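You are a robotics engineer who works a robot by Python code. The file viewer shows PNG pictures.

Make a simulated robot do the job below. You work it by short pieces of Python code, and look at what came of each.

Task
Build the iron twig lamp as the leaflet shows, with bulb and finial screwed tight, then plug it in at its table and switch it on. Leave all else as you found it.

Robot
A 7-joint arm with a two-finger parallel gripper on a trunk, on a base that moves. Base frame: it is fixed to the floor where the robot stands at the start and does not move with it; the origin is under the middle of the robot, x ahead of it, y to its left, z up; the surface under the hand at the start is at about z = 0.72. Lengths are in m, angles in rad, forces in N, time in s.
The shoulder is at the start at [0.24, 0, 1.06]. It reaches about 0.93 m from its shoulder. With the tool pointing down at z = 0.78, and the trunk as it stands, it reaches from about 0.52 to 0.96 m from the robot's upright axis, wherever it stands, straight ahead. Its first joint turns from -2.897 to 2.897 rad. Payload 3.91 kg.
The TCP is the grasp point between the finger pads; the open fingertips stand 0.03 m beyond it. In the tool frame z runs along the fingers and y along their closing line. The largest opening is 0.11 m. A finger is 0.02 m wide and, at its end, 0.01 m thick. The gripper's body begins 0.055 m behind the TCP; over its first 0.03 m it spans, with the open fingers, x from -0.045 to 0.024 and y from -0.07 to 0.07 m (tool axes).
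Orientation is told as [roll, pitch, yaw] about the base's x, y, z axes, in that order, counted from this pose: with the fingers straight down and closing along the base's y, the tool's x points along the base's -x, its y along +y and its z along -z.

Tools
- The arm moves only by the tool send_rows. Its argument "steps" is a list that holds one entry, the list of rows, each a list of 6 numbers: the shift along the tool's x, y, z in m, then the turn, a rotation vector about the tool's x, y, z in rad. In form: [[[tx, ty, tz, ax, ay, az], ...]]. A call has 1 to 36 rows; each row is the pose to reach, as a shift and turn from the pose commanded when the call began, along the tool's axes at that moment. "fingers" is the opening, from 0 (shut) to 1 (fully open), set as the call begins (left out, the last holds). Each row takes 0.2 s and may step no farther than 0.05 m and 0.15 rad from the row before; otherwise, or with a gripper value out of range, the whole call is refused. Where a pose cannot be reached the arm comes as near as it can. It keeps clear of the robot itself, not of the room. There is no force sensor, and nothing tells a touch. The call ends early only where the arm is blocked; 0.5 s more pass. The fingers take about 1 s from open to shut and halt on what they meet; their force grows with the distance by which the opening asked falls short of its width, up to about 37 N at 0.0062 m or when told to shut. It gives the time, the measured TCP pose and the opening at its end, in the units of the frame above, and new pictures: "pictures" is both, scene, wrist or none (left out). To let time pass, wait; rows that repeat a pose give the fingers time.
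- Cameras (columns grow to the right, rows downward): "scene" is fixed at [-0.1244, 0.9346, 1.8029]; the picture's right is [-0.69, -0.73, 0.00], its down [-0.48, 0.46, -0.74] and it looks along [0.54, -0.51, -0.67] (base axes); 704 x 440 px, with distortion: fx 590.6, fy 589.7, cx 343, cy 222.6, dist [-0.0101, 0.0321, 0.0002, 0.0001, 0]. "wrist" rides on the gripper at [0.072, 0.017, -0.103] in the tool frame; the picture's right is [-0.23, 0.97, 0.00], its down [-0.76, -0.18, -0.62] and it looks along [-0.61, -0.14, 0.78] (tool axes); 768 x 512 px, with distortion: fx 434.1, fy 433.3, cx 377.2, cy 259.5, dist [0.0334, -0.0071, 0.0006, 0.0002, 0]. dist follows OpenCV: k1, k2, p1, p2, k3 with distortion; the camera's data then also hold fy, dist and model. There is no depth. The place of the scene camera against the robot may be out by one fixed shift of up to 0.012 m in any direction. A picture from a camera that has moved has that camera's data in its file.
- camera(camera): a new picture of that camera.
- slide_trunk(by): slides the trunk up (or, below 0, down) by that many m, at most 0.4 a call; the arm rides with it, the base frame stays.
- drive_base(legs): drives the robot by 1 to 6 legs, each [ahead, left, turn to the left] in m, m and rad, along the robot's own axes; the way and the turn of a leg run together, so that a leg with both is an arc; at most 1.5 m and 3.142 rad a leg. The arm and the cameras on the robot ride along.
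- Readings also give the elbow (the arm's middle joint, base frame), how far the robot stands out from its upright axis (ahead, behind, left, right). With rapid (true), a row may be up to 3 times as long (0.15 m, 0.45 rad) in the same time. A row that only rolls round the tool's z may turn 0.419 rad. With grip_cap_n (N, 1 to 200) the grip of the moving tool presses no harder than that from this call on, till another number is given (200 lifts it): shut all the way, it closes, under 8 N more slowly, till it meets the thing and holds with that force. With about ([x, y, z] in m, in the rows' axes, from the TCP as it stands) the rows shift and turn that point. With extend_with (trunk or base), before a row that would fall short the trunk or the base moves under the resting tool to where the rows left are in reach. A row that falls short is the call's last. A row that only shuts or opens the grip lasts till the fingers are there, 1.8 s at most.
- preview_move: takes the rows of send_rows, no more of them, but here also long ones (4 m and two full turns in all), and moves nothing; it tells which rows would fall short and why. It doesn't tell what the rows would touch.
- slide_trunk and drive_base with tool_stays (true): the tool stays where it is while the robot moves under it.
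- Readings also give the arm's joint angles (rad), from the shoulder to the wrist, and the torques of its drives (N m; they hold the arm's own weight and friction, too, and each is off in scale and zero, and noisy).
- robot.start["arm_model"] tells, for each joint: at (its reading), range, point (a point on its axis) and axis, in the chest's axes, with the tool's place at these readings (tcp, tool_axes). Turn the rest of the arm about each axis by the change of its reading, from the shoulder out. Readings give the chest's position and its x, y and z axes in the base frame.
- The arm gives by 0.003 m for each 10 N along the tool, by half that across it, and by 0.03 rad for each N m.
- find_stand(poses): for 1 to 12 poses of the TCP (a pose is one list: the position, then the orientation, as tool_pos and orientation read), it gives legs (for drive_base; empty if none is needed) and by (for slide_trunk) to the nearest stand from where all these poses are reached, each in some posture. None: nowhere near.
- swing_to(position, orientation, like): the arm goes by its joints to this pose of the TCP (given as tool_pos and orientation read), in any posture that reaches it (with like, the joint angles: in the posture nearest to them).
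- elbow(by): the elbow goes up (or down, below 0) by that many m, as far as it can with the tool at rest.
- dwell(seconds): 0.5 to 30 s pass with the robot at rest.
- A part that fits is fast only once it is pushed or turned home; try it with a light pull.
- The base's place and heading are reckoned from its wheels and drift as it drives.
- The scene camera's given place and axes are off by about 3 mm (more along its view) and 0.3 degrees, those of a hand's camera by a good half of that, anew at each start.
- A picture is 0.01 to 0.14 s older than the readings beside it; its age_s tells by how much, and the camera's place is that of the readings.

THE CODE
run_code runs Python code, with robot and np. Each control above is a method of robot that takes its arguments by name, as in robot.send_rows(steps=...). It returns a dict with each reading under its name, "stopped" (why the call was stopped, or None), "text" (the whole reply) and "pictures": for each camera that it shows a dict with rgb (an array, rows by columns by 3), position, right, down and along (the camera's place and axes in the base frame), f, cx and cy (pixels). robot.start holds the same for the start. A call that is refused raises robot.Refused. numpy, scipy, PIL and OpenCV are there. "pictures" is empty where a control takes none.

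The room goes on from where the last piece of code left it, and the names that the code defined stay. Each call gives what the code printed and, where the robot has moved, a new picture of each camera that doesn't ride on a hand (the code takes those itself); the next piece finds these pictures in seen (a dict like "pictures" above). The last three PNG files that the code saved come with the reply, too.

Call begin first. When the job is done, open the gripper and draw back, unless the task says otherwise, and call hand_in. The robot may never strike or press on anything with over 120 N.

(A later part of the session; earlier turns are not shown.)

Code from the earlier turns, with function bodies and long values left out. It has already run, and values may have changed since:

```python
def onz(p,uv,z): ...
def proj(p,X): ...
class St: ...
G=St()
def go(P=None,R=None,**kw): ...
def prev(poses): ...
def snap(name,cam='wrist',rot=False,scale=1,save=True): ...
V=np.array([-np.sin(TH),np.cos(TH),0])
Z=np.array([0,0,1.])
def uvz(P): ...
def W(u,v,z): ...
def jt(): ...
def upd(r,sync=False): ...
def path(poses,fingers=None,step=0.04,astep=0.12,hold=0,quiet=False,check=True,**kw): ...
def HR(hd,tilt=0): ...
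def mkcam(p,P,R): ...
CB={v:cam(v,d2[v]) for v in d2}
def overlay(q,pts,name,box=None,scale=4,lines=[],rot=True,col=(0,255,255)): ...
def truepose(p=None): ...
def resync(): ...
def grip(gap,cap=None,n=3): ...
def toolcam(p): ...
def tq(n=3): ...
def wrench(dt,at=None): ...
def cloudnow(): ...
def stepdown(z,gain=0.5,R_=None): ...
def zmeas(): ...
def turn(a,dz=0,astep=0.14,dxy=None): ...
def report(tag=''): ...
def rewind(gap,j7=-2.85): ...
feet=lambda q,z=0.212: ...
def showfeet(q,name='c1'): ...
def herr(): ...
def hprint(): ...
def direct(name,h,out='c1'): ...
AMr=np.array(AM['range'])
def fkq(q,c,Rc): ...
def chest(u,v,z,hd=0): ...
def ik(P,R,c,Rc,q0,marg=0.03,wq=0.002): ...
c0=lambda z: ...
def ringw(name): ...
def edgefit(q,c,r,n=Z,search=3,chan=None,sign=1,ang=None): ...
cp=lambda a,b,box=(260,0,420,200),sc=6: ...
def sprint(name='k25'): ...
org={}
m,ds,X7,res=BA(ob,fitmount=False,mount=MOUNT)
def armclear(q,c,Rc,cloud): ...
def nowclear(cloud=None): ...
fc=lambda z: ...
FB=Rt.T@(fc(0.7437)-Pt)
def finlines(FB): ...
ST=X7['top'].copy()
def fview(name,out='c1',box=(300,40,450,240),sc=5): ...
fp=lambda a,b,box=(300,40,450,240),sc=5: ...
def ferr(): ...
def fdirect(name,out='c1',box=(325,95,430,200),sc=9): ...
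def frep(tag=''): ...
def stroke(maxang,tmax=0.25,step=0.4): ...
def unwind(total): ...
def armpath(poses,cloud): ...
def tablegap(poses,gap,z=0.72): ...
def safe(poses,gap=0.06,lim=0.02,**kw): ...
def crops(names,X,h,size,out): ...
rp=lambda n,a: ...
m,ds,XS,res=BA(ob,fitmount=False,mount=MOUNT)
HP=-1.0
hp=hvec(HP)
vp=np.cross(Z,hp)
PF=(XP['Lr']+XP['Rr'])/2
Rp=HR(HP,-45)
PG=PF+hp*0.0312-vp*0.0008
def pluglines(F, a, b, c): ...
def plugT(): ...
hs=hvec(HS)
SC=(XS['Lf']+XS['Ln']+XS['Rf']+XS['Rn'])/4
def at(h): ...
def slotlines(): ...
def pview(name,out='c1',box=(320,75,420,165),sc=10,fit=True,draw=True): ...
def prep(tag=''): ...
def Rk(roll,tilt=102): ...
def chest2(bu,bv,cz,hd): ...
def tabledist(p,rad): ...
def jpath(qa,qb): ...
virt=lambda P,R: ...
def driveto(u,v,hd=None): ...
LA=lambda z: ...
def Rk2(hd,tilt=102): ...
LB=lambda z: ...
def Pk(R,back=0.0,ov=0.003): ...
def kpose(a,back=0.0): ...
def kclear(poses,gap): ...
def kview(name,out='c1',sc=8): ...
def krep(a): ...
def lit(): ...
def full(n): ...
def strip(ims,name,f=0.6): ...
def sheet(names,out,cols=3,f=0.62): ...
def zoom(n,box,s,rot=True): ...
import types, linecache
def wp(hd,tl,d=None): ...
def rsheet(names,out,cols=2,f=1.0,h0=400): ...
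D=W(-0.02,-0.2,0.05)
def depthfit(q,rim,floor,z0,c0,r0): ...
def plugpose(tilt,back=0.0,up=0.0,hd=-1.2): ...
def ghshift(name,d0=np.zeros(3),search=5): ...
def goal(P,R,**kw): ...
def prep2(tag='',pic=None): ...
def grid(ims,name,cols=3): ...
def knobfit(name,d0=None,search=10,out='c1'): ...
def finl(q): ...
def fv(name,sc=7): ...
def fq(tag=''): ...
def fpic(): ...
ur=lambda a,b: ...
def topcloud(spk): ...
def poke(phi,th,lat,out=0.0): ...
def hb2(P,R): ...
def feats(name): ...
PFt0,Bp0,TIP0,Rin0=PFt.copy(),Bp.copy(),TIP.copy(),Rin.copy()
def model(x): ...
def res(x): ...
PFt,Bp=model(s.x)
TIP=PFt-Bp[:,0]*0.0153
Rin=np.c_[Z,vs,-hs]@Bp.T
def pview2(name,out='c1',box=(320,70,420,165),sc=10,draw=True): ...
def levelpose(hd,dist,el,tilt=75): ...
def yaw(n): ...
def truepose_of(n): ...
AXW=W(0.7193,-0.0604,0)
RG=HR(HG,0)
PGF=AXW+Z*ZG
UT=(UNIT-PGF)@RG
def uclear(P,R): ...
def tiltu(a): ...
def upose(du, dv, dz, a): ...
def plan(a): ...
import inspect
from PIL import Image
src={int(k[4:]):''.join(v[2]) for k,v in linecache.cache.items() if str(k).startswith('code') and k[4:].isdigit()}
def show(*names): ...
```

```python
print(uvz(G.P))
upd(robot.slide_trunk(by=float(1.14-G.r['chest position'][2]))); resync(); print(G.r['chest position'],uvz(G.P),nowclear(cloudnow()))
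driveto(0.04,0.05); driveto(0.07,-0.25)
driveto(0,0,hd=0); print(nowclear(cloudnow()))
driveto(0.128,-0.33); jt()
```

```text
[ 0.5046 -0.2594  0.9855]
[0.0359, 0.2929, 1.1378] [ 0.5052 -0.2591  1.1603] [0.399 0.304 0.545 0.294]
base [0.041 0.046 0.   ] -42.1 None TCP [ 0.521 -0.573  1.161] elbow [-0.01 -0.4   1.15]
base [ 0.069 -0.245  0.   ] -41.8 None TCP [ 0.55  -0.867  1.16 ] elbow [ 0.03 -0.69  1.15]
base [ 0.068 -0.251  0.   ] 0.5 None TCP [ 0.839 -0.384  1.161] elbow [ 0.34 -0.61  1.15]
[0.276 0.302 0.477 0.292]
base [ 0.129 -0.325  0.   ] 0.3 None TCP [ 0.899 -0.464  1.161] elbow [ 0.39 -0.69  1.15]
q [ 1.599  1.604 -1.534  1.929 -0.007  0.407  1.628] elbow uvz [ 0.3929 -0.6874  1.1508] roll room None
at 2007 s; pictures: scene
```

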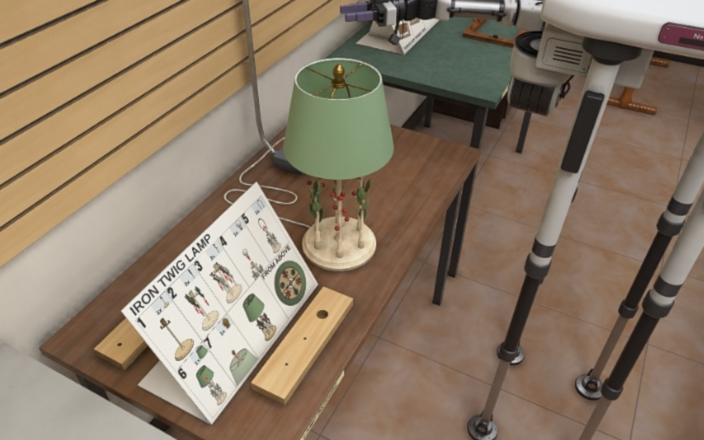

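```python
PFt1,Bp1,TIP1,Rin1=PFt.copy(),Bp.copy(),TIP.copy(),Rin.copy()
PFt,Bp,TIP,Rin=PFt0.copy(),Bp0.copy(),TIP0.copy(),Rin0.copy()
for P_,R_ in [(W(0.92,-0.44,1.03),HR(25,65)),(W(0.92,-0.38,0.92),HR(5,48)),(at(-0.015)-Rin[:,2]*0.07+Z*0.005,Rin)]:
    safe([(P_-G.kd,R_)],gap=0.045,step=0.025,astep=0.08,quiet=True); jt()
go(hold=2); p=snap('t5',save=False); Pt,Rt=truepose(p); q=mkcam(p,Pt+G.kd,Rt); u=proj(q,[XS['gh']])[0].round().astype(int)
org['t5']=(u[0]-80,u[1]-60,u[0]+80,u[1]+100); org['t5_s']=6
overlay(q,[],'c1',box=org['t5'],scale=6,lines=slotlines());
```

```text
hand 0.243->0.243 arm 0.266->0.266 table [0.3115 0.3558 0.2883 0.2883 0.252  0.293 ]
q [ 1.407  1.963 -1.887  2.065  0.082 -0.105  1.761] elbow uvz [ 0.461  -0.6555  1.2643] roll room [3.142, -0.873]
hand 0.152->0.152 arm 0.142->0.142 table [0.219  0.256  0.1725 0.1725 0.1809 0.2216]
q [ 1.056  1.936 -2.051  2.108  0.574 -0.681  1.642] elbow uvz [ 0.5653 -0.6103  1.2542] roll room [2.967, -5.061]
hand 0.066->0.066 arm 0.070->0.070 table [0.1541 0.1896 0.1041 0.1041 0.1198 0.1602]
q [ 0.846  1.709 -2.056  1.99   0.571 -0.944  1.677] elbow uvz [ 0.6292 -0.5752  1.1677] roll room [2.618, -5.236]
t=2012.3 pos [0.989  0.0145 0.8531] ori [-0.005 -0.786  0.311] gap 0.0452 err mm [-1.8  1.   0.7] aerr [-0.004  0.002 -0.001] stop None
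at 2012 s; pictures: scene, c1.png
```

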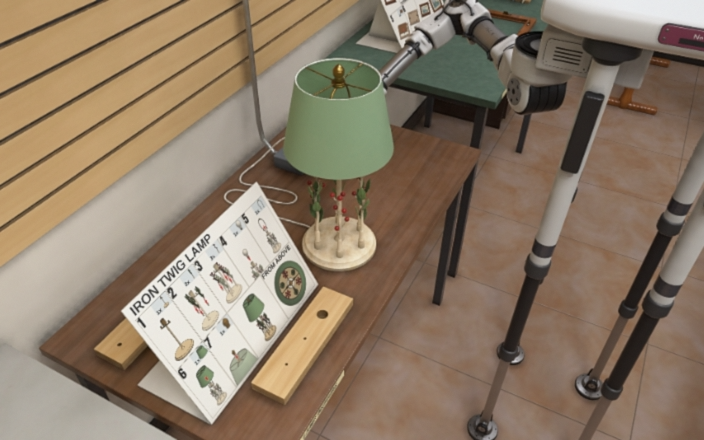

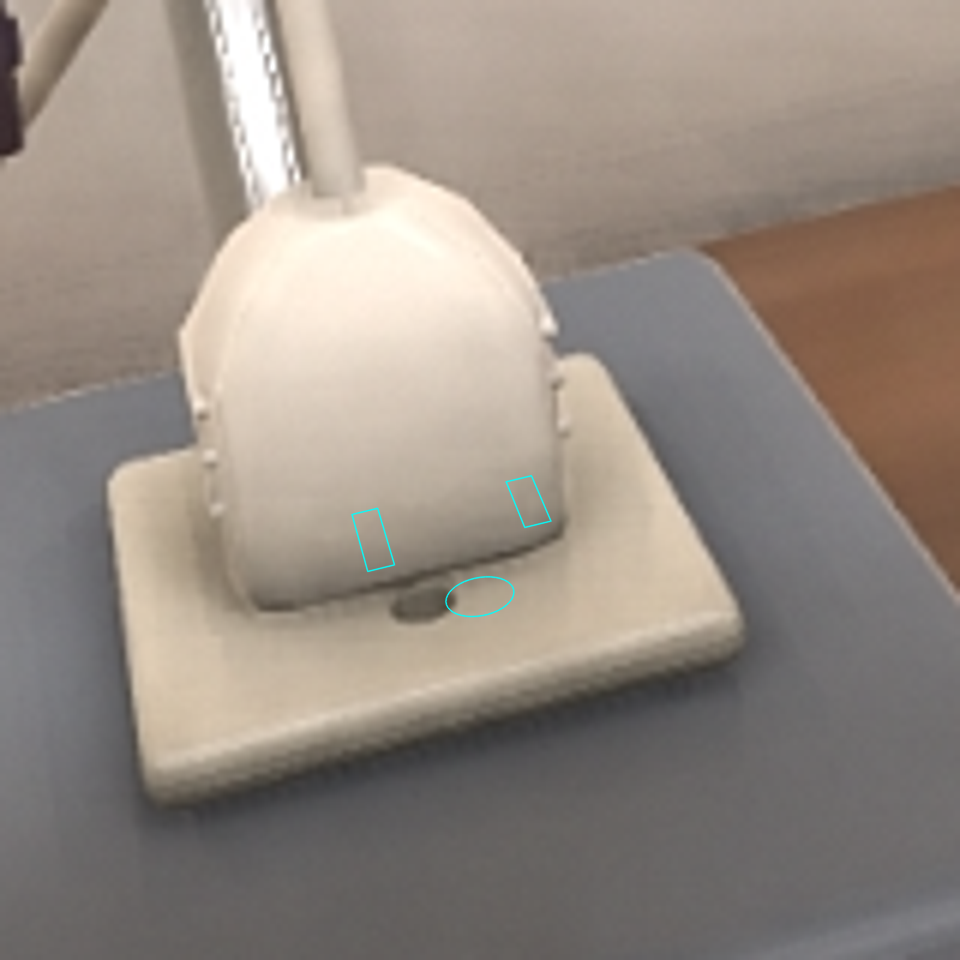

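```python
d=G.kd+XS['gh']-onz(q,rp('t5',(423,604)),XS['gh'][2]); print(uvz(d)*1000); G.poff=d
goal(at(-0.015)-Rin[:,2]*0.025,Rin,step=0.01,hold=2)
d,q=ghshift('t6',G.poff,search=4); G.poff=(G.poff+d)/2
goal(at(-0.0145),Rin,step=0.005,hold=2)
p=snap('t7',save=False); Pt,Rt=truepose(p); print((uvz(Pt+G.poff+Rt@TIP-SC)*1000).round(1))
a=overlay(toolcam(p),[],None,box=(280,70,460,240),scale=4,lines=plugT()); b=overlay(toolcam(G.pics['p17']),[],None,box=(280,70,460,240),scale=4,lines=plugT())
Image.fromarray(np.hstack([a,b])).save('c1.png')
```

```text
[ -7.0008 -10.7      0.    ]
t=2014.0 pos [1.0188 0.0273 0.8148] ori [-0.005 -0.786  0.311] gap 0.0452 err mm [-2.   0.5 -0.6] aerr [-0.004  0.002 -0.001] stop None
gh score 11.9 0.37 shift [ -7.7  -10.47   0.  ]
t=2015.4 pos [1.038  0.0313 0.8   ] ori [-0.005 -0.786  0.311] gap 0.0452 err mm [-0.4 -1.1  0.4] aerr [-0.004  0.002 -0.001] stop None
[  0.4  -1.7 -13.9]
at 2015 s; pictures: scene, c1.png
```

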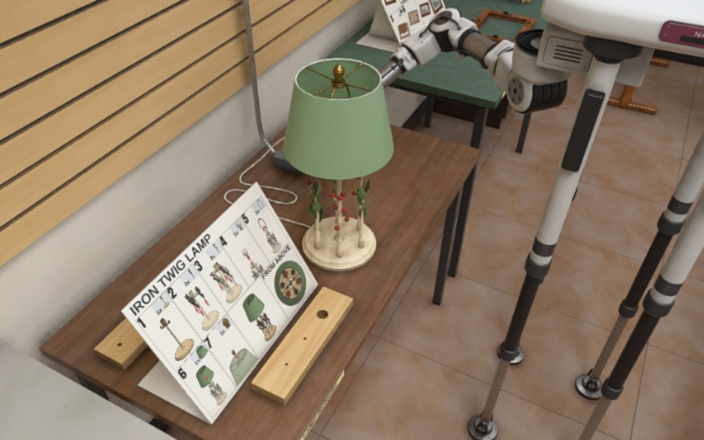

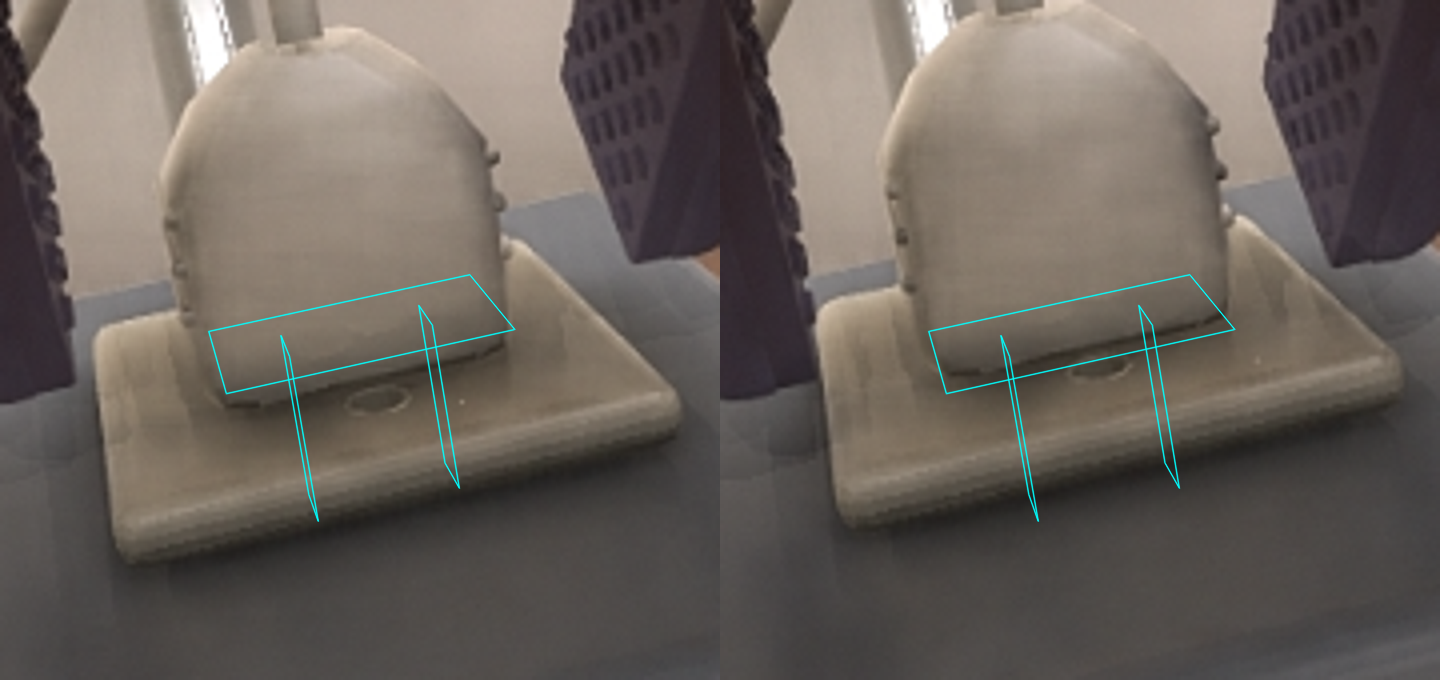

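```python
go(G.P-Z*0.0012+V*0.0006,quiet=True,hold=1); G.t0=tq(3); grip(0.0,cap=200,n=6); ims=[]; prep2('grip')
go(G.P+Z*0.008,step=0.001,quiet=True,hold=1); prep2('pull')
go(G.P+Z*0.012,step=0.002,quiet=True,hold=1); prep2('pull')
go(G.P+Z*0.02,step=0.005,quiet=True,hold=1); prep2('out')
p=snap('t8',save=False)
Image.fromarray(np.hstack([overlay(toolcam(G.pics[n]),[],None,box=(300,70,440,220),scale=5,lines=plugT()) for n in ('t8','p11')])).save('c1.png')
```

```text
gap asked 0.0 got 0.0258 None
grip cmd h -14.7 tip [  0.1  -0.1 -15.2] F [ 0.1   0.24  0.07 -0.03  0.02  0.01] gap 0.0258
pull cmd h -6.7 tip [-1.5 -1.1 -7.7] F [-1.77 -0.04  0.43 -0.01 -0.13  0.02] gap 0.0258
pull cmd h 5.3 tip [-1.6 -1.4  4. ] F [-2.35 -0.29  0.48  0.03 -0.18  0.07] gap 0.0258
out cmd h 25.3 tip [-1.6 -0.6 24.7] F [-4.3  -0.41  1.52  0.03 -0.3   0.09] gap 0.0258
at 2027 s; pictures: scene, c1.png
```

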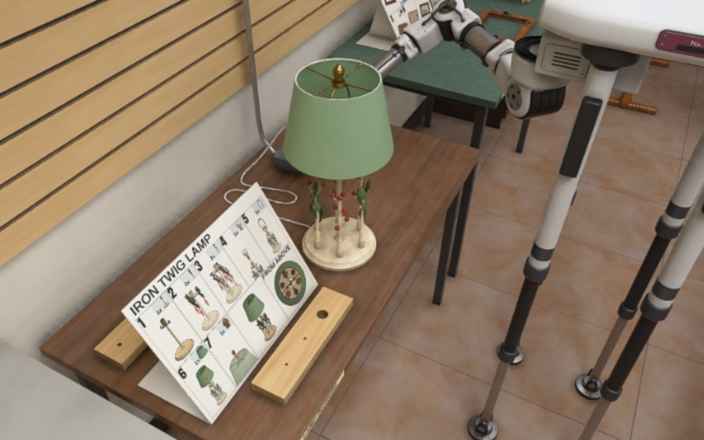

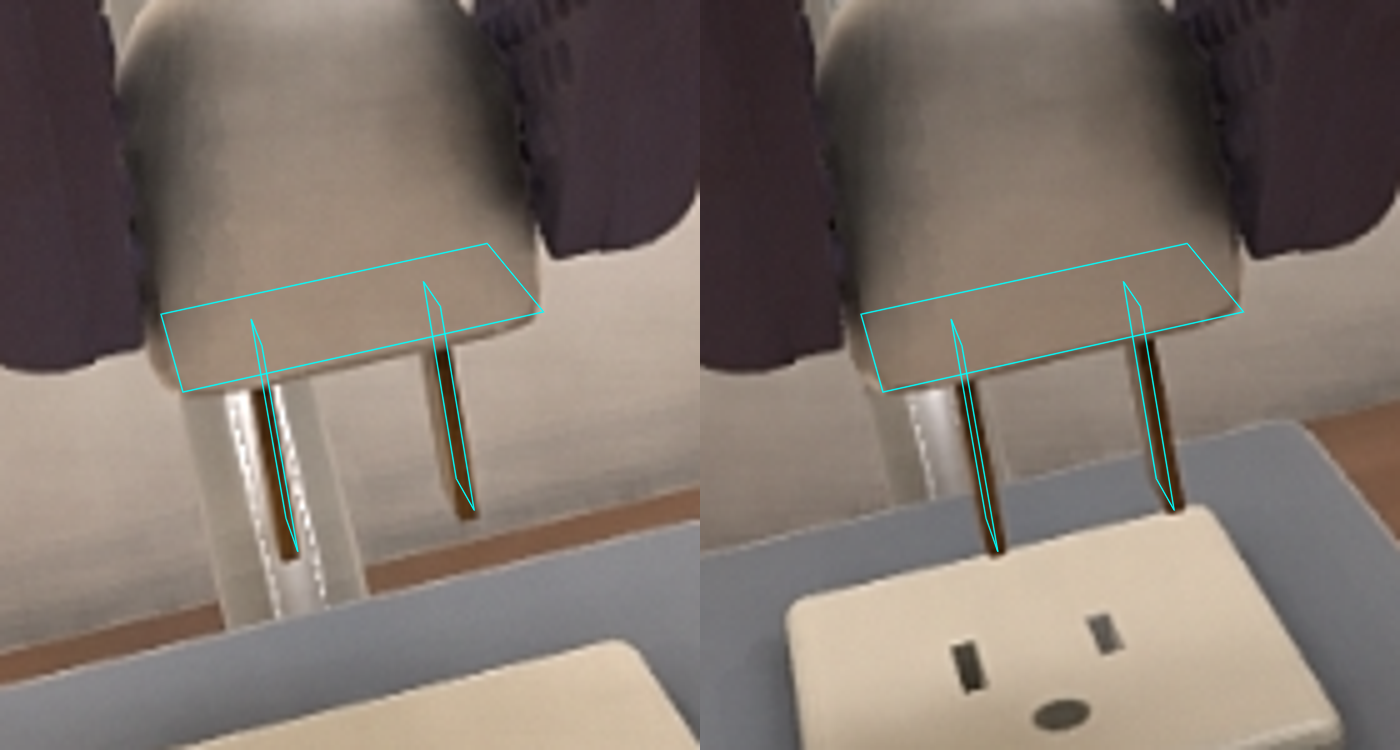

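```python
for P_,R_ in [(at(0.03)-hs*0.04,Rin),(W(0.90,-0.285,0.845),HR(HP,10)),(W(0.875,-0.25,0.82),HR(HP,-25)),(PG+Z*0.03,Rp),(PG+Z*0.007,Rp)]:
    safe([(P_-G.poff,R_)],gap=0.026,step=0.012,astep=0.07,quiet=True); jt()
go(hold=2); G.t0=tq(3)
for i in range(8):
    go(G.P-Z*0.001,quiet=True,hold=1); F=wrench(tq(2)-G.t0); Pt,Rt=truepose(); print((uvz(Pt+G.poff-PG)*1000).round(1),F[:3])
    if F[2]>3 or Pt[2]<PG[2]+0.0006: break
snap('t9',rot=True,scale=1.5);
```

```text
hand 0.065->0.065 arm 0.072->0.072 table [0.141  0.1765 0.0911 0.0911 0.1068 0.1471]
q [ 0.82   1.712 -2.065  1.957  0.579 -0.927  1.681] elbow uvz [ 0.635  -0.5676  1.1666] roll room [2.618, -5.236]
hand 0.063->0.082 arm 0.064->0.072 table [0.1475 0.1814 0.0927 0.0928 0.1171 0.157 ]
q [ 0.688  1.819 -2.007  1.766  1.581 -1.019  1.089] elbow uvz [ 0.662  -0.5238  1.2016] roll room [1.92, -4.014]
hand 0.072->0.076 arm 0.079->0.117 table [0.1397 0.1326 0.0686 0.0686 0.197  0.2124]
q [ 0.461  1.614 -1.979  1.293  2.044 -1.504  0.747] elbow uvz [ 0.7062 -0.4562  1.1314] roll room [2.443, -3.84]
hand 0.080->0.105 arm 0.107->0.107 table [0.0821 0.0687 0.0319 0.0319 0.1613 0.1592]
q [ 0.276  1.422 -1.981  0.878  2.166 -1.815  0.588] elbow uvz [ 0.7181 -0.3885  1.0631] roll room [2.618, -3.665]
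hand 0.105->0.105 arm 0.104->0.104 table [0.0591 0.0457 0.0089 0.0089 0.1383 0.1362]
q [ 0.243  1.388 -2.014  0.813  2.166 -1.792  0.548] elbow uvz [ 0.7144 -0.3738  1.0519] roll room [2.618, -3.491]
t=2035.3 pos [0.8921 0.0673 0.7562] ori [0.001 0.783 0.31 ] gap 0.0258 err mm [-1.6  0.1 -1. ] aerr [ 0.001 -0.002 -0.002] stop None
[-1.8 -1.6  5.6] [ 0.72  0.16 -0.32]
[-1.5 -0.9  4.2] [ 2.    0.34 -0.85]
[-2.3 -1.5  2.5] [ 1.76  0.29 -0.99]
[-1.9 -1.   3.5] [ 2.97  0.53 -1.35]
[-1.9 -1.4  0.6] [ 2.27  0.33 -1.33]
at 2042 s; pictures: scene, t9.png
```

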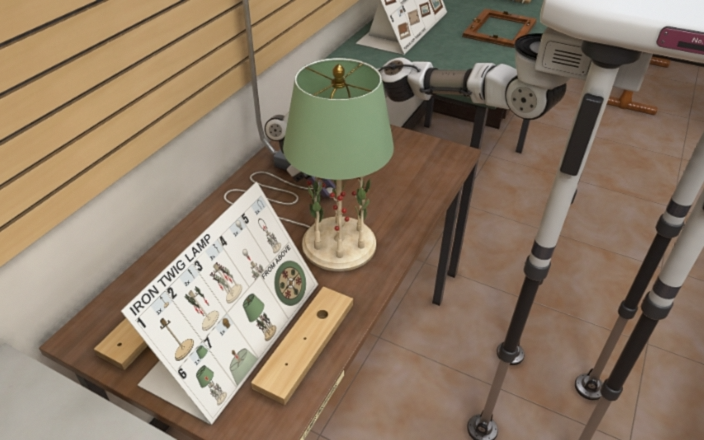

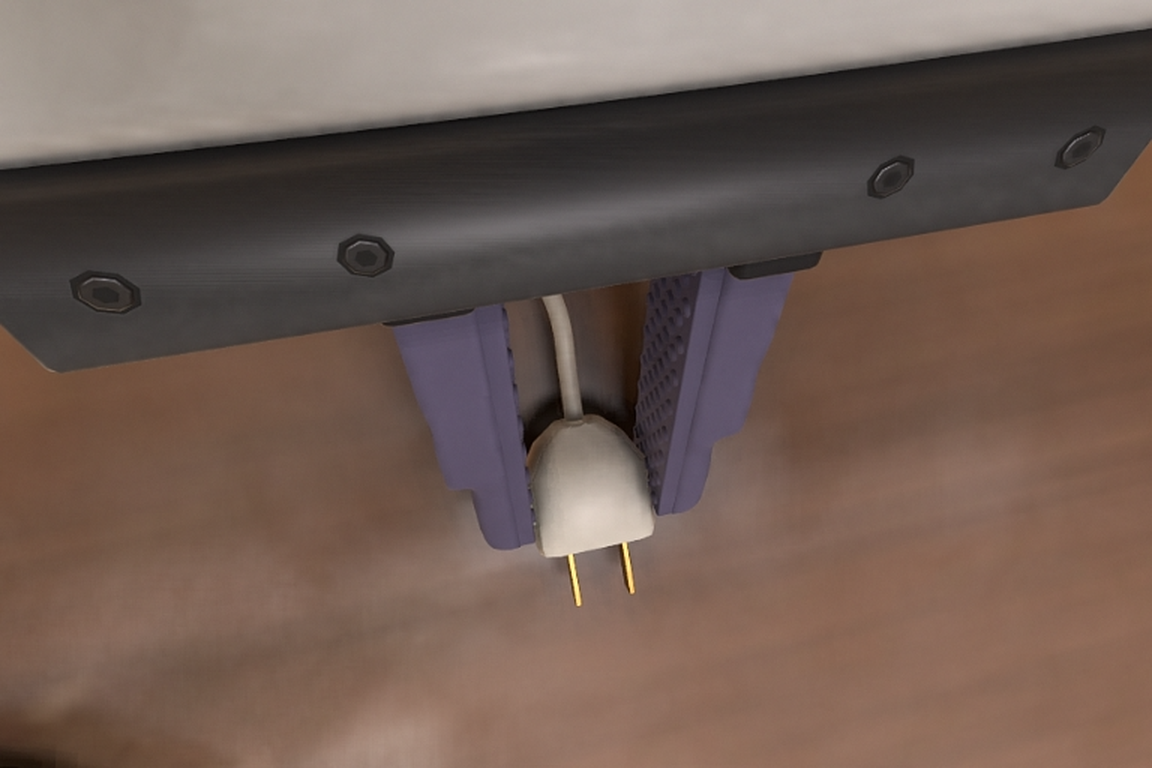

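```python
go(G.P-Z*0.0007,quiet=True,hold=1); F=wrench(tq(2)-G.t0); Pt,Rt=truepose(); print((uvz(Pt+G.poff-PG)*1000).round(1),F[:3])
grip(0.045,n=5); snap('t10',save=False); PLUGP=(truepose()[0]+G.poff,G.R.copy())
go(G.P+Z*0.02,step=0.005,hold=1,quiet=True); p=snap('t11',save=False); Pt,Rt=truepose(p); q=mkcam(p,Pt+G.poff,Rt)
overlay(q,[],'c1',box=(260,30,500,260),scale=4,lines=pluglines(PF,hp,vp,Z))
Image.fromarray(np.hstack([overlay(toolcam(G.pics[n]),[],None,box=(290,80,450,250),scale=5,lines=plugT()) for n in ('t10','p8')])).save('c2.png')
for P_,R_ in [(W(0.875,-0.25,0.82),HR(HP,-25)),(W(0.88,-0.33,0.88),HR(0,5)),(W(0.80,-0.42,1.0),HR(0,10))]:
    safe([(P_-G.poff,R_)],gap=0.045,step=0.02,astep=0.08,quiet=True); jt()
```

```text
[-1.9 -1.4  0.6] [ 0.16 -0.1   0.08]
gap asked 0.045 got 0.0447 None
hand 0.076->0.076 arm 0.115->0.117 table [0.0831 0.0705 0.0295 0.0295 0.1606 0.1601]
q [ 0.457  1.614 -1.983  1.286  2.046 -1.506  0.742] elbow uvz [ 0.7057 -0.4557  1.1335] roll room [2.443, -3.84]
hand 0.074->0.103 arm 0.108->0.116 table [0.1472 0.1411 0.0739 0.0739 0.2077 0.2186]
q [ 0.812  1.861 -1.946  1.803  1.712 -1.101  0.934] elbow uvz [ 0.6319 -0.5547  1.2261] roll room [2.094, -3.84]
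hand 0.105->0.171 arm 0.125->0.192 table [0.2196 0.226  0.1363 0.1363 0.245  0.2701]
q [ 1.286  1.901 -1.552  2.108  1.735 -1.304  0.838] elbow uvz [ 0.4999 -0.6424  1.2451] roll room [2.094, -3.84]
at 2051 s; pictures: scene, c1.png, c2.png
```

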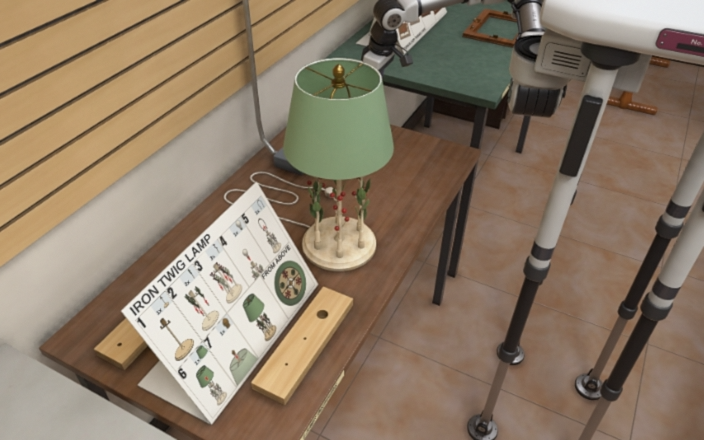

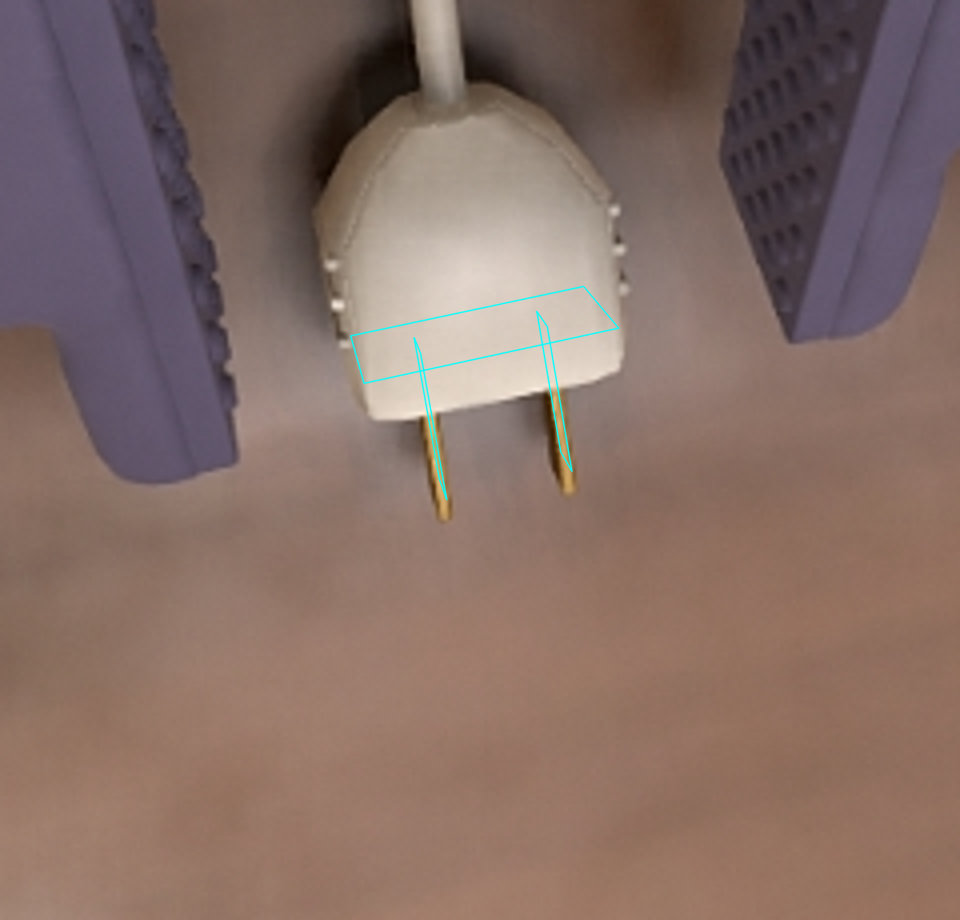

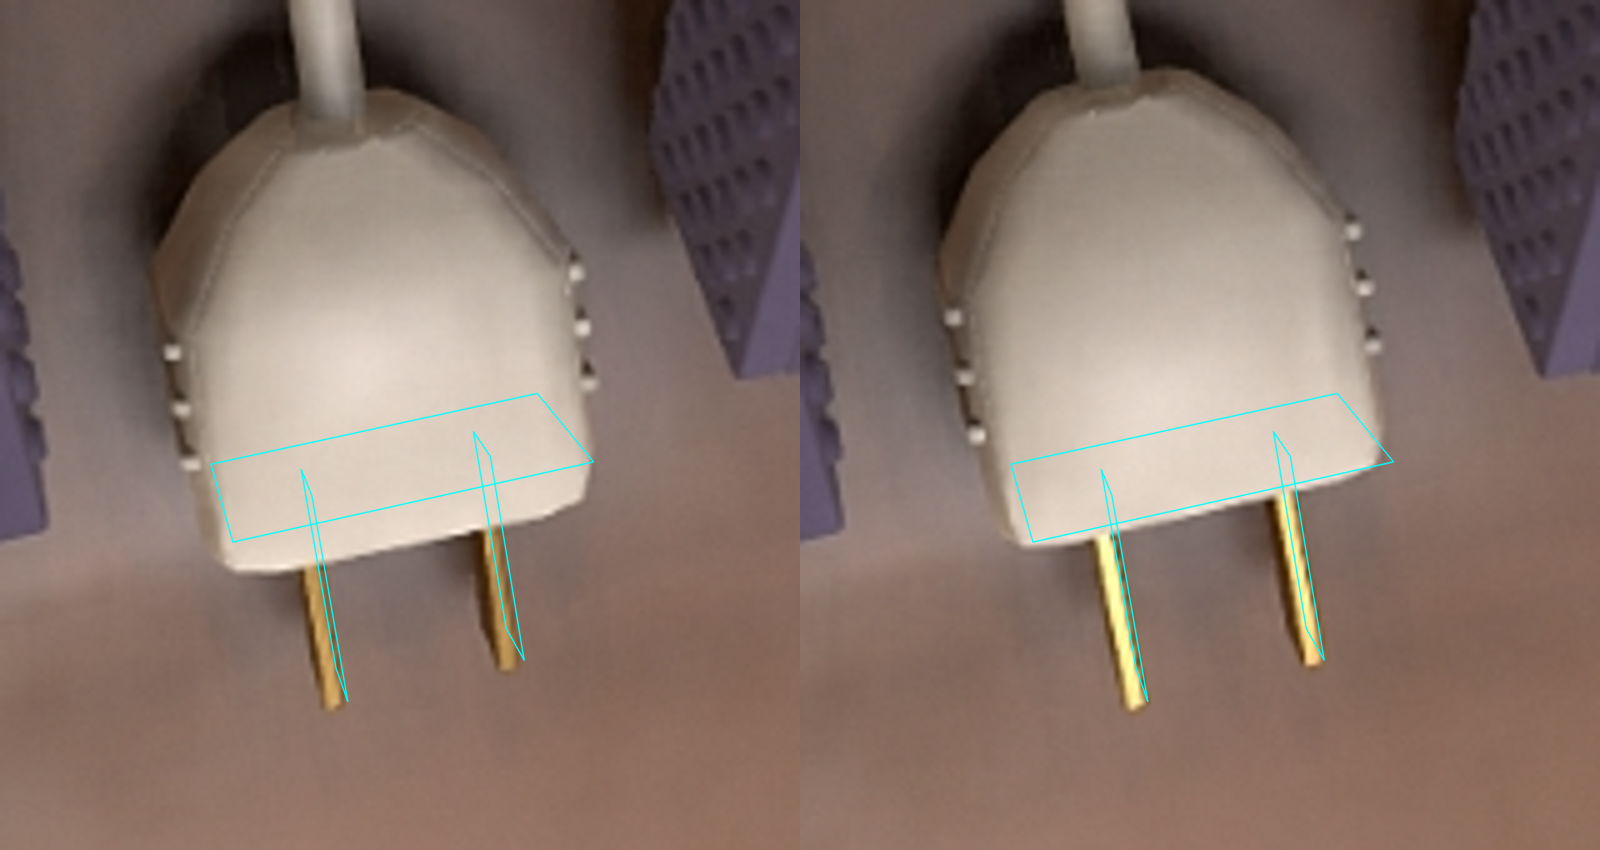

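```python
upd(robot.slide_trunk(by=float(1.165-G.r['chest position'][2]))); resync(); print(G.r['chest position'],uvz(G.P)); jt()
G.loff=G.poff.copy()
c=np.array(G.r['chest position'])+G.loff; Rc=np.array(G.r['chest axes']).T; qq=np.array(G.r['joint angles'])
seq=[(W(0.76,-0.38,1.20),HR(4,5)),(W(0.74,-0.30,1.29),RG),(AXW+Z*1.29,RG),(PGF,RG)]+plan(14)
for P_,R_ in seq:
    qq,e,pts=ik(P_,R_,c,Rc,qq); X=UT@R_.T+P_
    print(uvz(P_).round(3),qq.round(2),round(e*1000,1),'elbow',uvz(pts[3]).round(2),'unit-arm',armclear(qq,c,Rc,X),'unit',np.round(uclear(P_,R_),3))
prev([(P_-G.loff,R_) for P_,R_ in seq]);
```

```text
[0.36, -0.2227, 1.1645] [ 0.8058 -0.4085  1.0334]
q [ 1.286  1.904 -1.559  2.108  1.735 -1.299  0.838] elbow uvz [ 0.4983 -0.6462  1.2824] roll room None
[ 0.76 -0.38  1.2 ] [ 1.29  2.07 -1.19  1.99  2.11 -1.61  0.76] 0.0 elbow [ 0.48 -0.63  1.35] unit-arm [0.216 0.171 0.257 0.168] unit [0.125 0.242]
[ 0.74 -0.3   1.29] [ 1.04  2.13 -1.06  1.8   2.26 -1.86  0.88] 0.0 elbow [ 0.54 -0.57  1.37] unit-arm [0.17  0.135 0.193 0.168] unit [0.085 0.331]
[ 0.719 -0.06   1.29 ] [ 0.3   2.13 -1.21  1.56  2.16 -1.88  1.33] 0.0 elbow [ 0.66 -0.39  1.37] unit-arm [0.197 0.133 0.19  0.168] unit [0.009 0.331]
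[ 0.719 -0.06   1.233] [ 0.33  2.06 -1.26  1.7   2.11 -1.78  1.37] 0.0 elbow [ 0.67 -0.41  1.34] unit-arm [0.214 0.149 0.215 0.168] unit [0.    0.275]
[ 0.719 -0.06   1.263] [ 0.32  2.1  -1.23  1.63  2.14 -1.83  1.35] 0.0 elbow [ 0.66 -0.4   1.36] unit-arm [0.205 0.141 0.202 0.168] unit [0.015 0.305]
[ 0.669 -0.06   1.263] [ 0.35  2.13 -1.17  1.76  2.21 -1.8   1.47] 0.0 elbow [ 0.65 -0.41  1.37] unit-arm [0.195 0.145 0.209 0.168] unit [0.032 0.305]
[ 0.669 -0.082  1.311] [ 0.45  2.1  -1.01  1.74  2.24 -1.8   1.44] 0.0 elbow [ 0.65 -0.44  1.36] unit-arm [0.195 0.145 0.209 0.168] unit [0.024 0.35 ]
[ 0.669 -0.096  1.364] [ 0.49  2.12 -0.9   1.66  2.27 -1.83  1.42] 0.0 elbow [ 0.64 -0.45  1.37] unit-arm [0.194 0.14  0.201 0.168] unit [0.025 0.402]
[ 0.669 -0.096  1.384] [ 0.46  2.13 -0.89  1.6   2.27 -1.87  1.41] 0.0 elbow [ 0.64 -0.44  1.38] unit-arm [0.188 0.132 0.189 0.168] unit [0.036 0.422]
[ 0.687 -0.346  1.384] [ 1.18  2.06 -0.77  1.68  2.44 -1.98  0.89] 0.0 elbow [ 0.5  -0.61  1.36] unit-arm [0.122 0.112 0.16  0.168] unit [0.136 0.422]
[ 0.736 -0.459  1.282] [ 1.33  1.91 -0.97  1.76  2.18 -1.97  0.57] 0.0 elbow [ 0.47 -0.65  1.3 ] unit-arm [0.157 0.116 0.166 0.168] unit [0.219 0.32 ]
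[ 0.8  -0.48  1.  ] [ 1.3   1.6  -1.48  1.95  1.63 -1.64  0.52] 0.0 elbow [ 0.5  -0.67  1.18] unit-arm [0.269 0.173 0.261 0.168] unit [0.222 0.041]
every row is in reach
at 2052 s; pictures: scene
```

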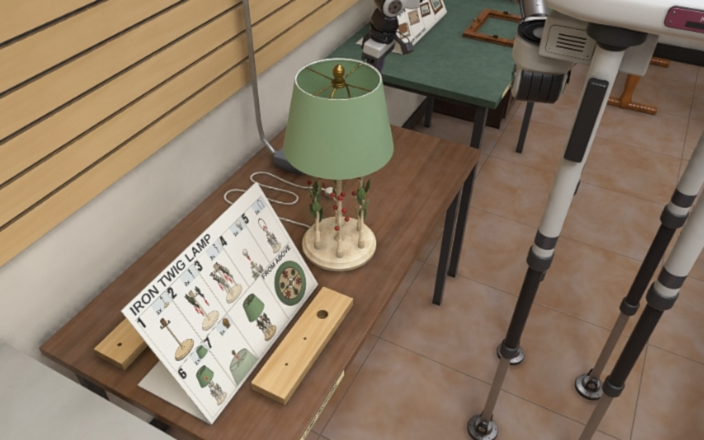

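```python
for a in (0,5,8):
    qq=np.array([0.33,2.06,-1.26,1.7,2.11,-1.78,1.37]); print('a',a)
    for P_,R_ in plan(a):
        qq,e,pts=ik(P_,R_,c,Rc,qq); print('  ',uvz(P_).round(3),qq.round(2),round(e*1000,1),np.round(uclear(P_,R_),3))
print(AMr.round(2).tolist())
safe([(P_-G.loff,R_) for P_,R_ in seq[:3]],gap=0.045,step=0.025,hold=2); jt()
safe([(AXW+Z*1.262-G.loff,RG)],gap=0.045,step=0.01,hold=2)
a=fv('u0'); Image.fromarray(a).save('c1.png'); snap('u1',rot=True,scale=1.5);
```

```text
a 0
   [ 0.719 -0.06   1.263] [ 0.32  2.1  -1.23  1.63  2.14 -1.83  1.35] 0.0 [0.015 0.305]
   [ 0.669 -0.06   1.263] [ 0.35  2.12 -1.17  1.76  2.21 -1.8   1.47] 0.0 [0.032 0.305]
   [ 0.669 -0.06   1.313] [ 0.29  2.13 -1.09  1.63  2.21 -1.93  1.47] 0.0 [0.029 0.355]
   [ 0.669 -0.06   1.368] [ 0.28  2.13 -1.01  1.56  2.2  -1.98  1.47] 26.6 [0.038 0.41 ]
   [ 0.669 -0.06   1.388] [ 0.28  2.13 -0.98  1.54  2.2  -1.98  1.47] 39.7 [0.048 0.43 ]
   [ 0.687 -0.31   1.388] [ 1.11  2.13 -0.81  1.76  2.37 -1.98  0.96] 34.3 [0.122 0.43 ]
   [ 0.736 -0.441  1.283] [ 1.3   1.99 -1.    1.79  2.15 -1.98  0.6 ] 0.0 [0.217 0.325]
   [ 0.8  -0.48  1.  ] [ 1.3   1.63 -1.5   1.95  1.65 -1.61  0.52] 0.0 [0.222 0.041]
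a 5
   [ 0.719 -0.06   1.263] [ 0.32  2.1  -1.23  1.63  2.14 -1.83  1.35] 0.0 [0.015 0.305]
   [ 0.669 -0.06   1.263] [ 0.35  2.12 -1.17  1.76  2.21 -1.8   1.47] 0.0 [0.032 0.305]
   [ 0.669 -0.068  1.313] [ 0.35  2.13 -1.07  1.67  2.23 -1.88  1.46] 0.0 [0.027 0.353]
   [ 0.669 -0.073  1.367] [ 0.32  2.13 -0.97  1.56  2.21 -1.98  1.46] 6.0 [0.032 0.406]
   [ 0.669 -0.073  1.387] [ 0.32  2.13 -0.94  1.54  2.21 -1.98  1.46] 19.1 [0.043 0.426]
   [ 0.687 -0.323  1.387] [ 1.15  2.13 -0.81  1.72  2.41 -1.98  0.91] 17.2 [0.126 0.426]
   [ 0.736 -0.447  1.283] [ 1.31  1.96 -0.99  1.78  2.16 -1.98  0.59] 0.0 [0.218 0.323]
   [ 0.8  -0.48  1.  ] [ 1.3   1.61 -1.49  1.95  1.64 -1.63  0.52] 0.0 [0.222 0.041]
a 8
   [ 0.719 -0.06   1.263] [ 0.32  2.1  -1.23  1.63  2.14 -1.83  1.35] 0.0 [0.015 0.305]
   [ 0.669 -0.06   1.263] [ 0.35  2.12 -1.17  1.76  2.21 -1.8   1.47] 0.0 [0.032 0.305]
   [ 0.669 -0.072  1.312] [ 0.39  2.13 -1.06  1.7   2.24 -1.84  1.44] 0.0 [0.026 0.351]
   [ 0.669 -0.081  1.367] [ 0.36  2.13 -0.95  1.58  2.23 -1.94  1.45] 0.0 [0.03  0.405]
   [ 0.669 -0.081  1.387] [ 0.34  2.13 -0.92  1.54  2.22 -1.98  1.45] 6.4 [0.04  0.425]
   [ 0.687 -0.331  1.387] [ 1.17  2.13 -0.81  1.69  2.43 -1.98  0.88] 7.1 [0.128 0.425]
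   [ 0.736 -0.451  1.283] [ 1.31  1.94 -0.98  1.77  2.16 -1.98  0.59] 0.0 [0.219 0.322]
   [ 0.8  -0.48  1.  ] [ 1.3   1.61 -1.49  1.95  1.63 -1.63  0.52] 0.0 [0.222 0.041]
[[-2.86, 2.86], [-1.15, 2.16], [-2.57, 2.57], [0.03, 2.57], [-2.86, 2.86], [-2.01, 2.01], [-3.0, 3.0]]
hand 0.057->0.071 arm 0.187->0.187 table [0.3727 0.3828 0.2913 0.2914 0.3918 0.4193]
t=2057.5 pos [0.7008 0.187  1.2931] ori [-0.003 -0.004  0.472] gap 0.0447 err mm [-3.  -0.7  3.1] aerr [-0.001 -0.005  0.003] stop None
q [ 0.29   2.103 -1.182  1.569  2.135 -1.908  1.349] elbow uvz [ 0.6694 -0.3784  1.3585] roll room [1.571, -4.363]
hand 0.051->0.051 arm 0.161->0.161 table [0.597 0.599 0.512 0.512 0.63  0.652]
t=2058.7 pos [0.7019 0.1882 1.2623] ori [-0.004 -0.003  0.473] gap 0.0447 err mm [-1.9  0.5  0.3] aerr [-0.002 -0.004  0.004] stop None
u0 TCP-ST [-0.5 -0.4 60.2] tilt [ 3.3 -1.4]
at 2059 s; pictures: scene, c1.png, u1.png
```

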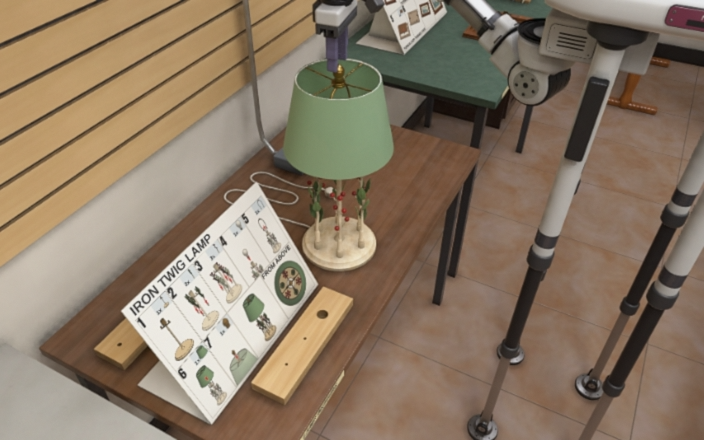

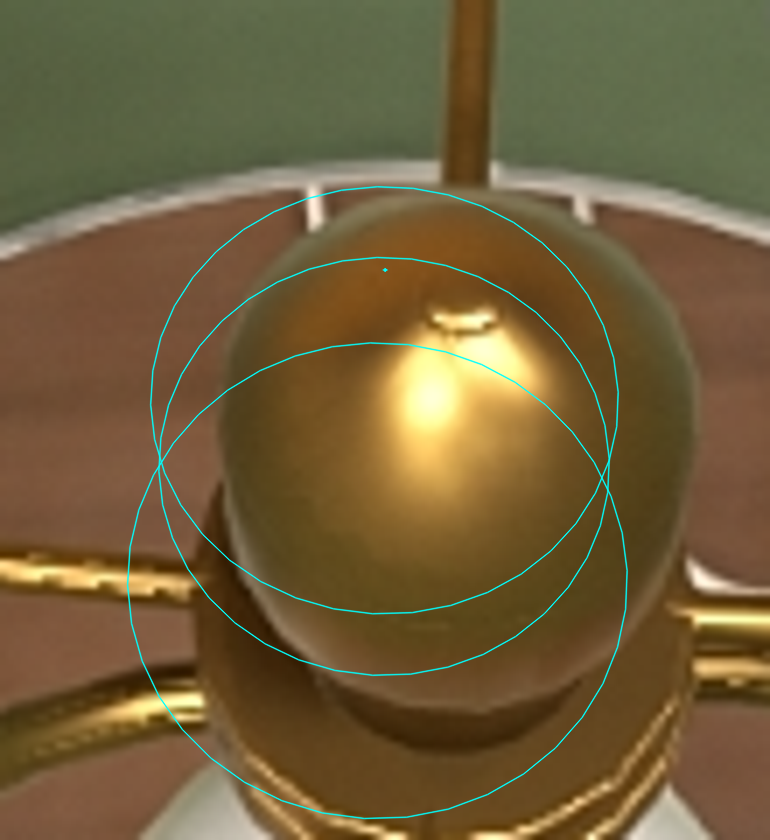

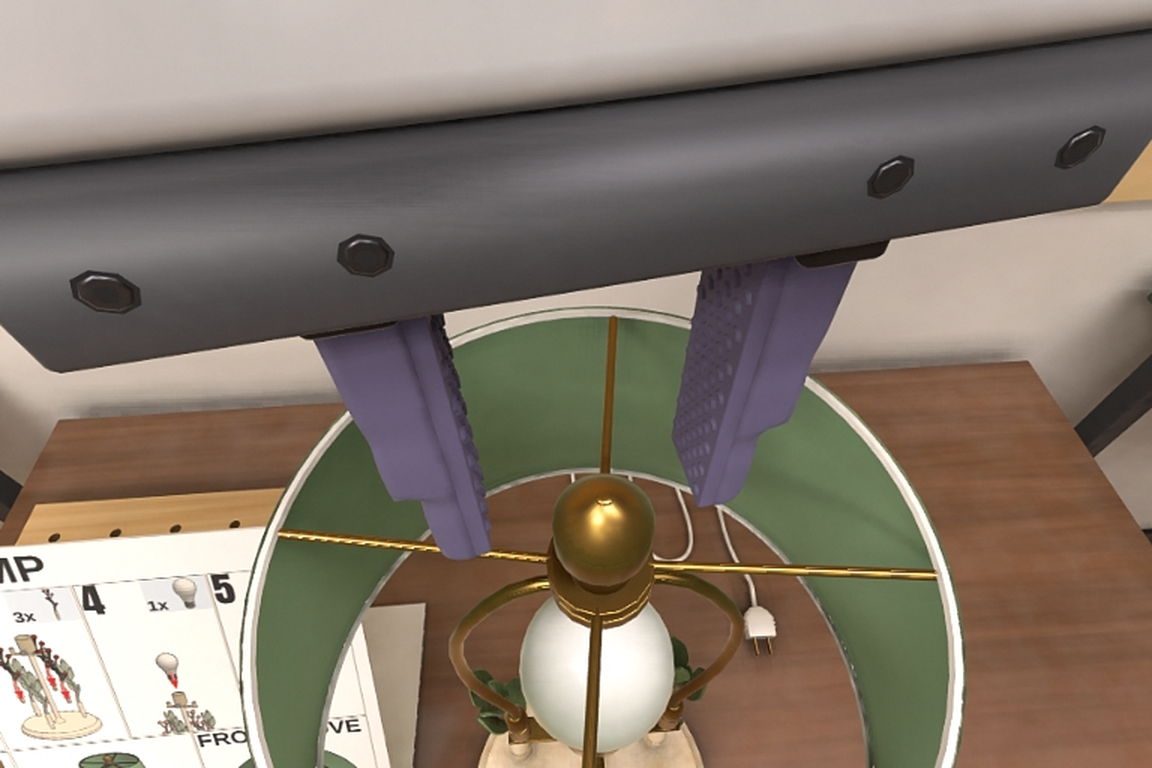

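```python
print(uvz(X7['hole']),uvz(ST),FB)
q=CB['u0']; d=onz(q,rp('u0',(378,581)),X7['hole'][2])-onz(q,rp('u0',(445,593)),X7['hole'][2]); print(uvz(d)*1000); G.loff=G.loff+d
def goalL(P,R,**kw):
    Pt,Rt=truepose(); return go(G.P+(P-(Pt+G.loff)),R,**kw)
goalL(np.r_[ST[:2],1.25],RG,step=0.006,hold=2)
a=fv('u2'); goalL(np.r_[ST[:2],1.235],RG,step=0.005,hold=2); b=fv('u3')
Image.fromarray(np.hstack([a,b])).save('c1.png'); snap('u4',rot=True,scale=1.5);
```

```text
[ 0.72   -0.0602  1.194 ] [ 0.719  -0.0604  1.2031] [-0.0005  0.0005  0.0412]
[1.0959 3.9239 0.    ]
t=2059.8 pos [0.7026 0.1834 1.2493] ori [-0.004 -0.003  0.473] gap 0.0447 err mm [-1.7 -0.7  0.6] aerr [-0.002 -0.004  0.004] stop None
u2 TCP-ST [-0.2 -0.7 45.7] tilt [ 3.3 -2.6]
t=2060.9 pos [0.7034 0.1849 1.2361] ori [-0.004 -0.001  0.473] gap 0.0447 err mm [-0.9  0.1  1.2] aerr [-0.003 -0.003  0.004] stop None
u3 TCP-ST [ 0.8  0.7 32. ] tilt [ 2.8 -3.6]
at 2061 s; pictures: scene, c1.png, u4.png
```

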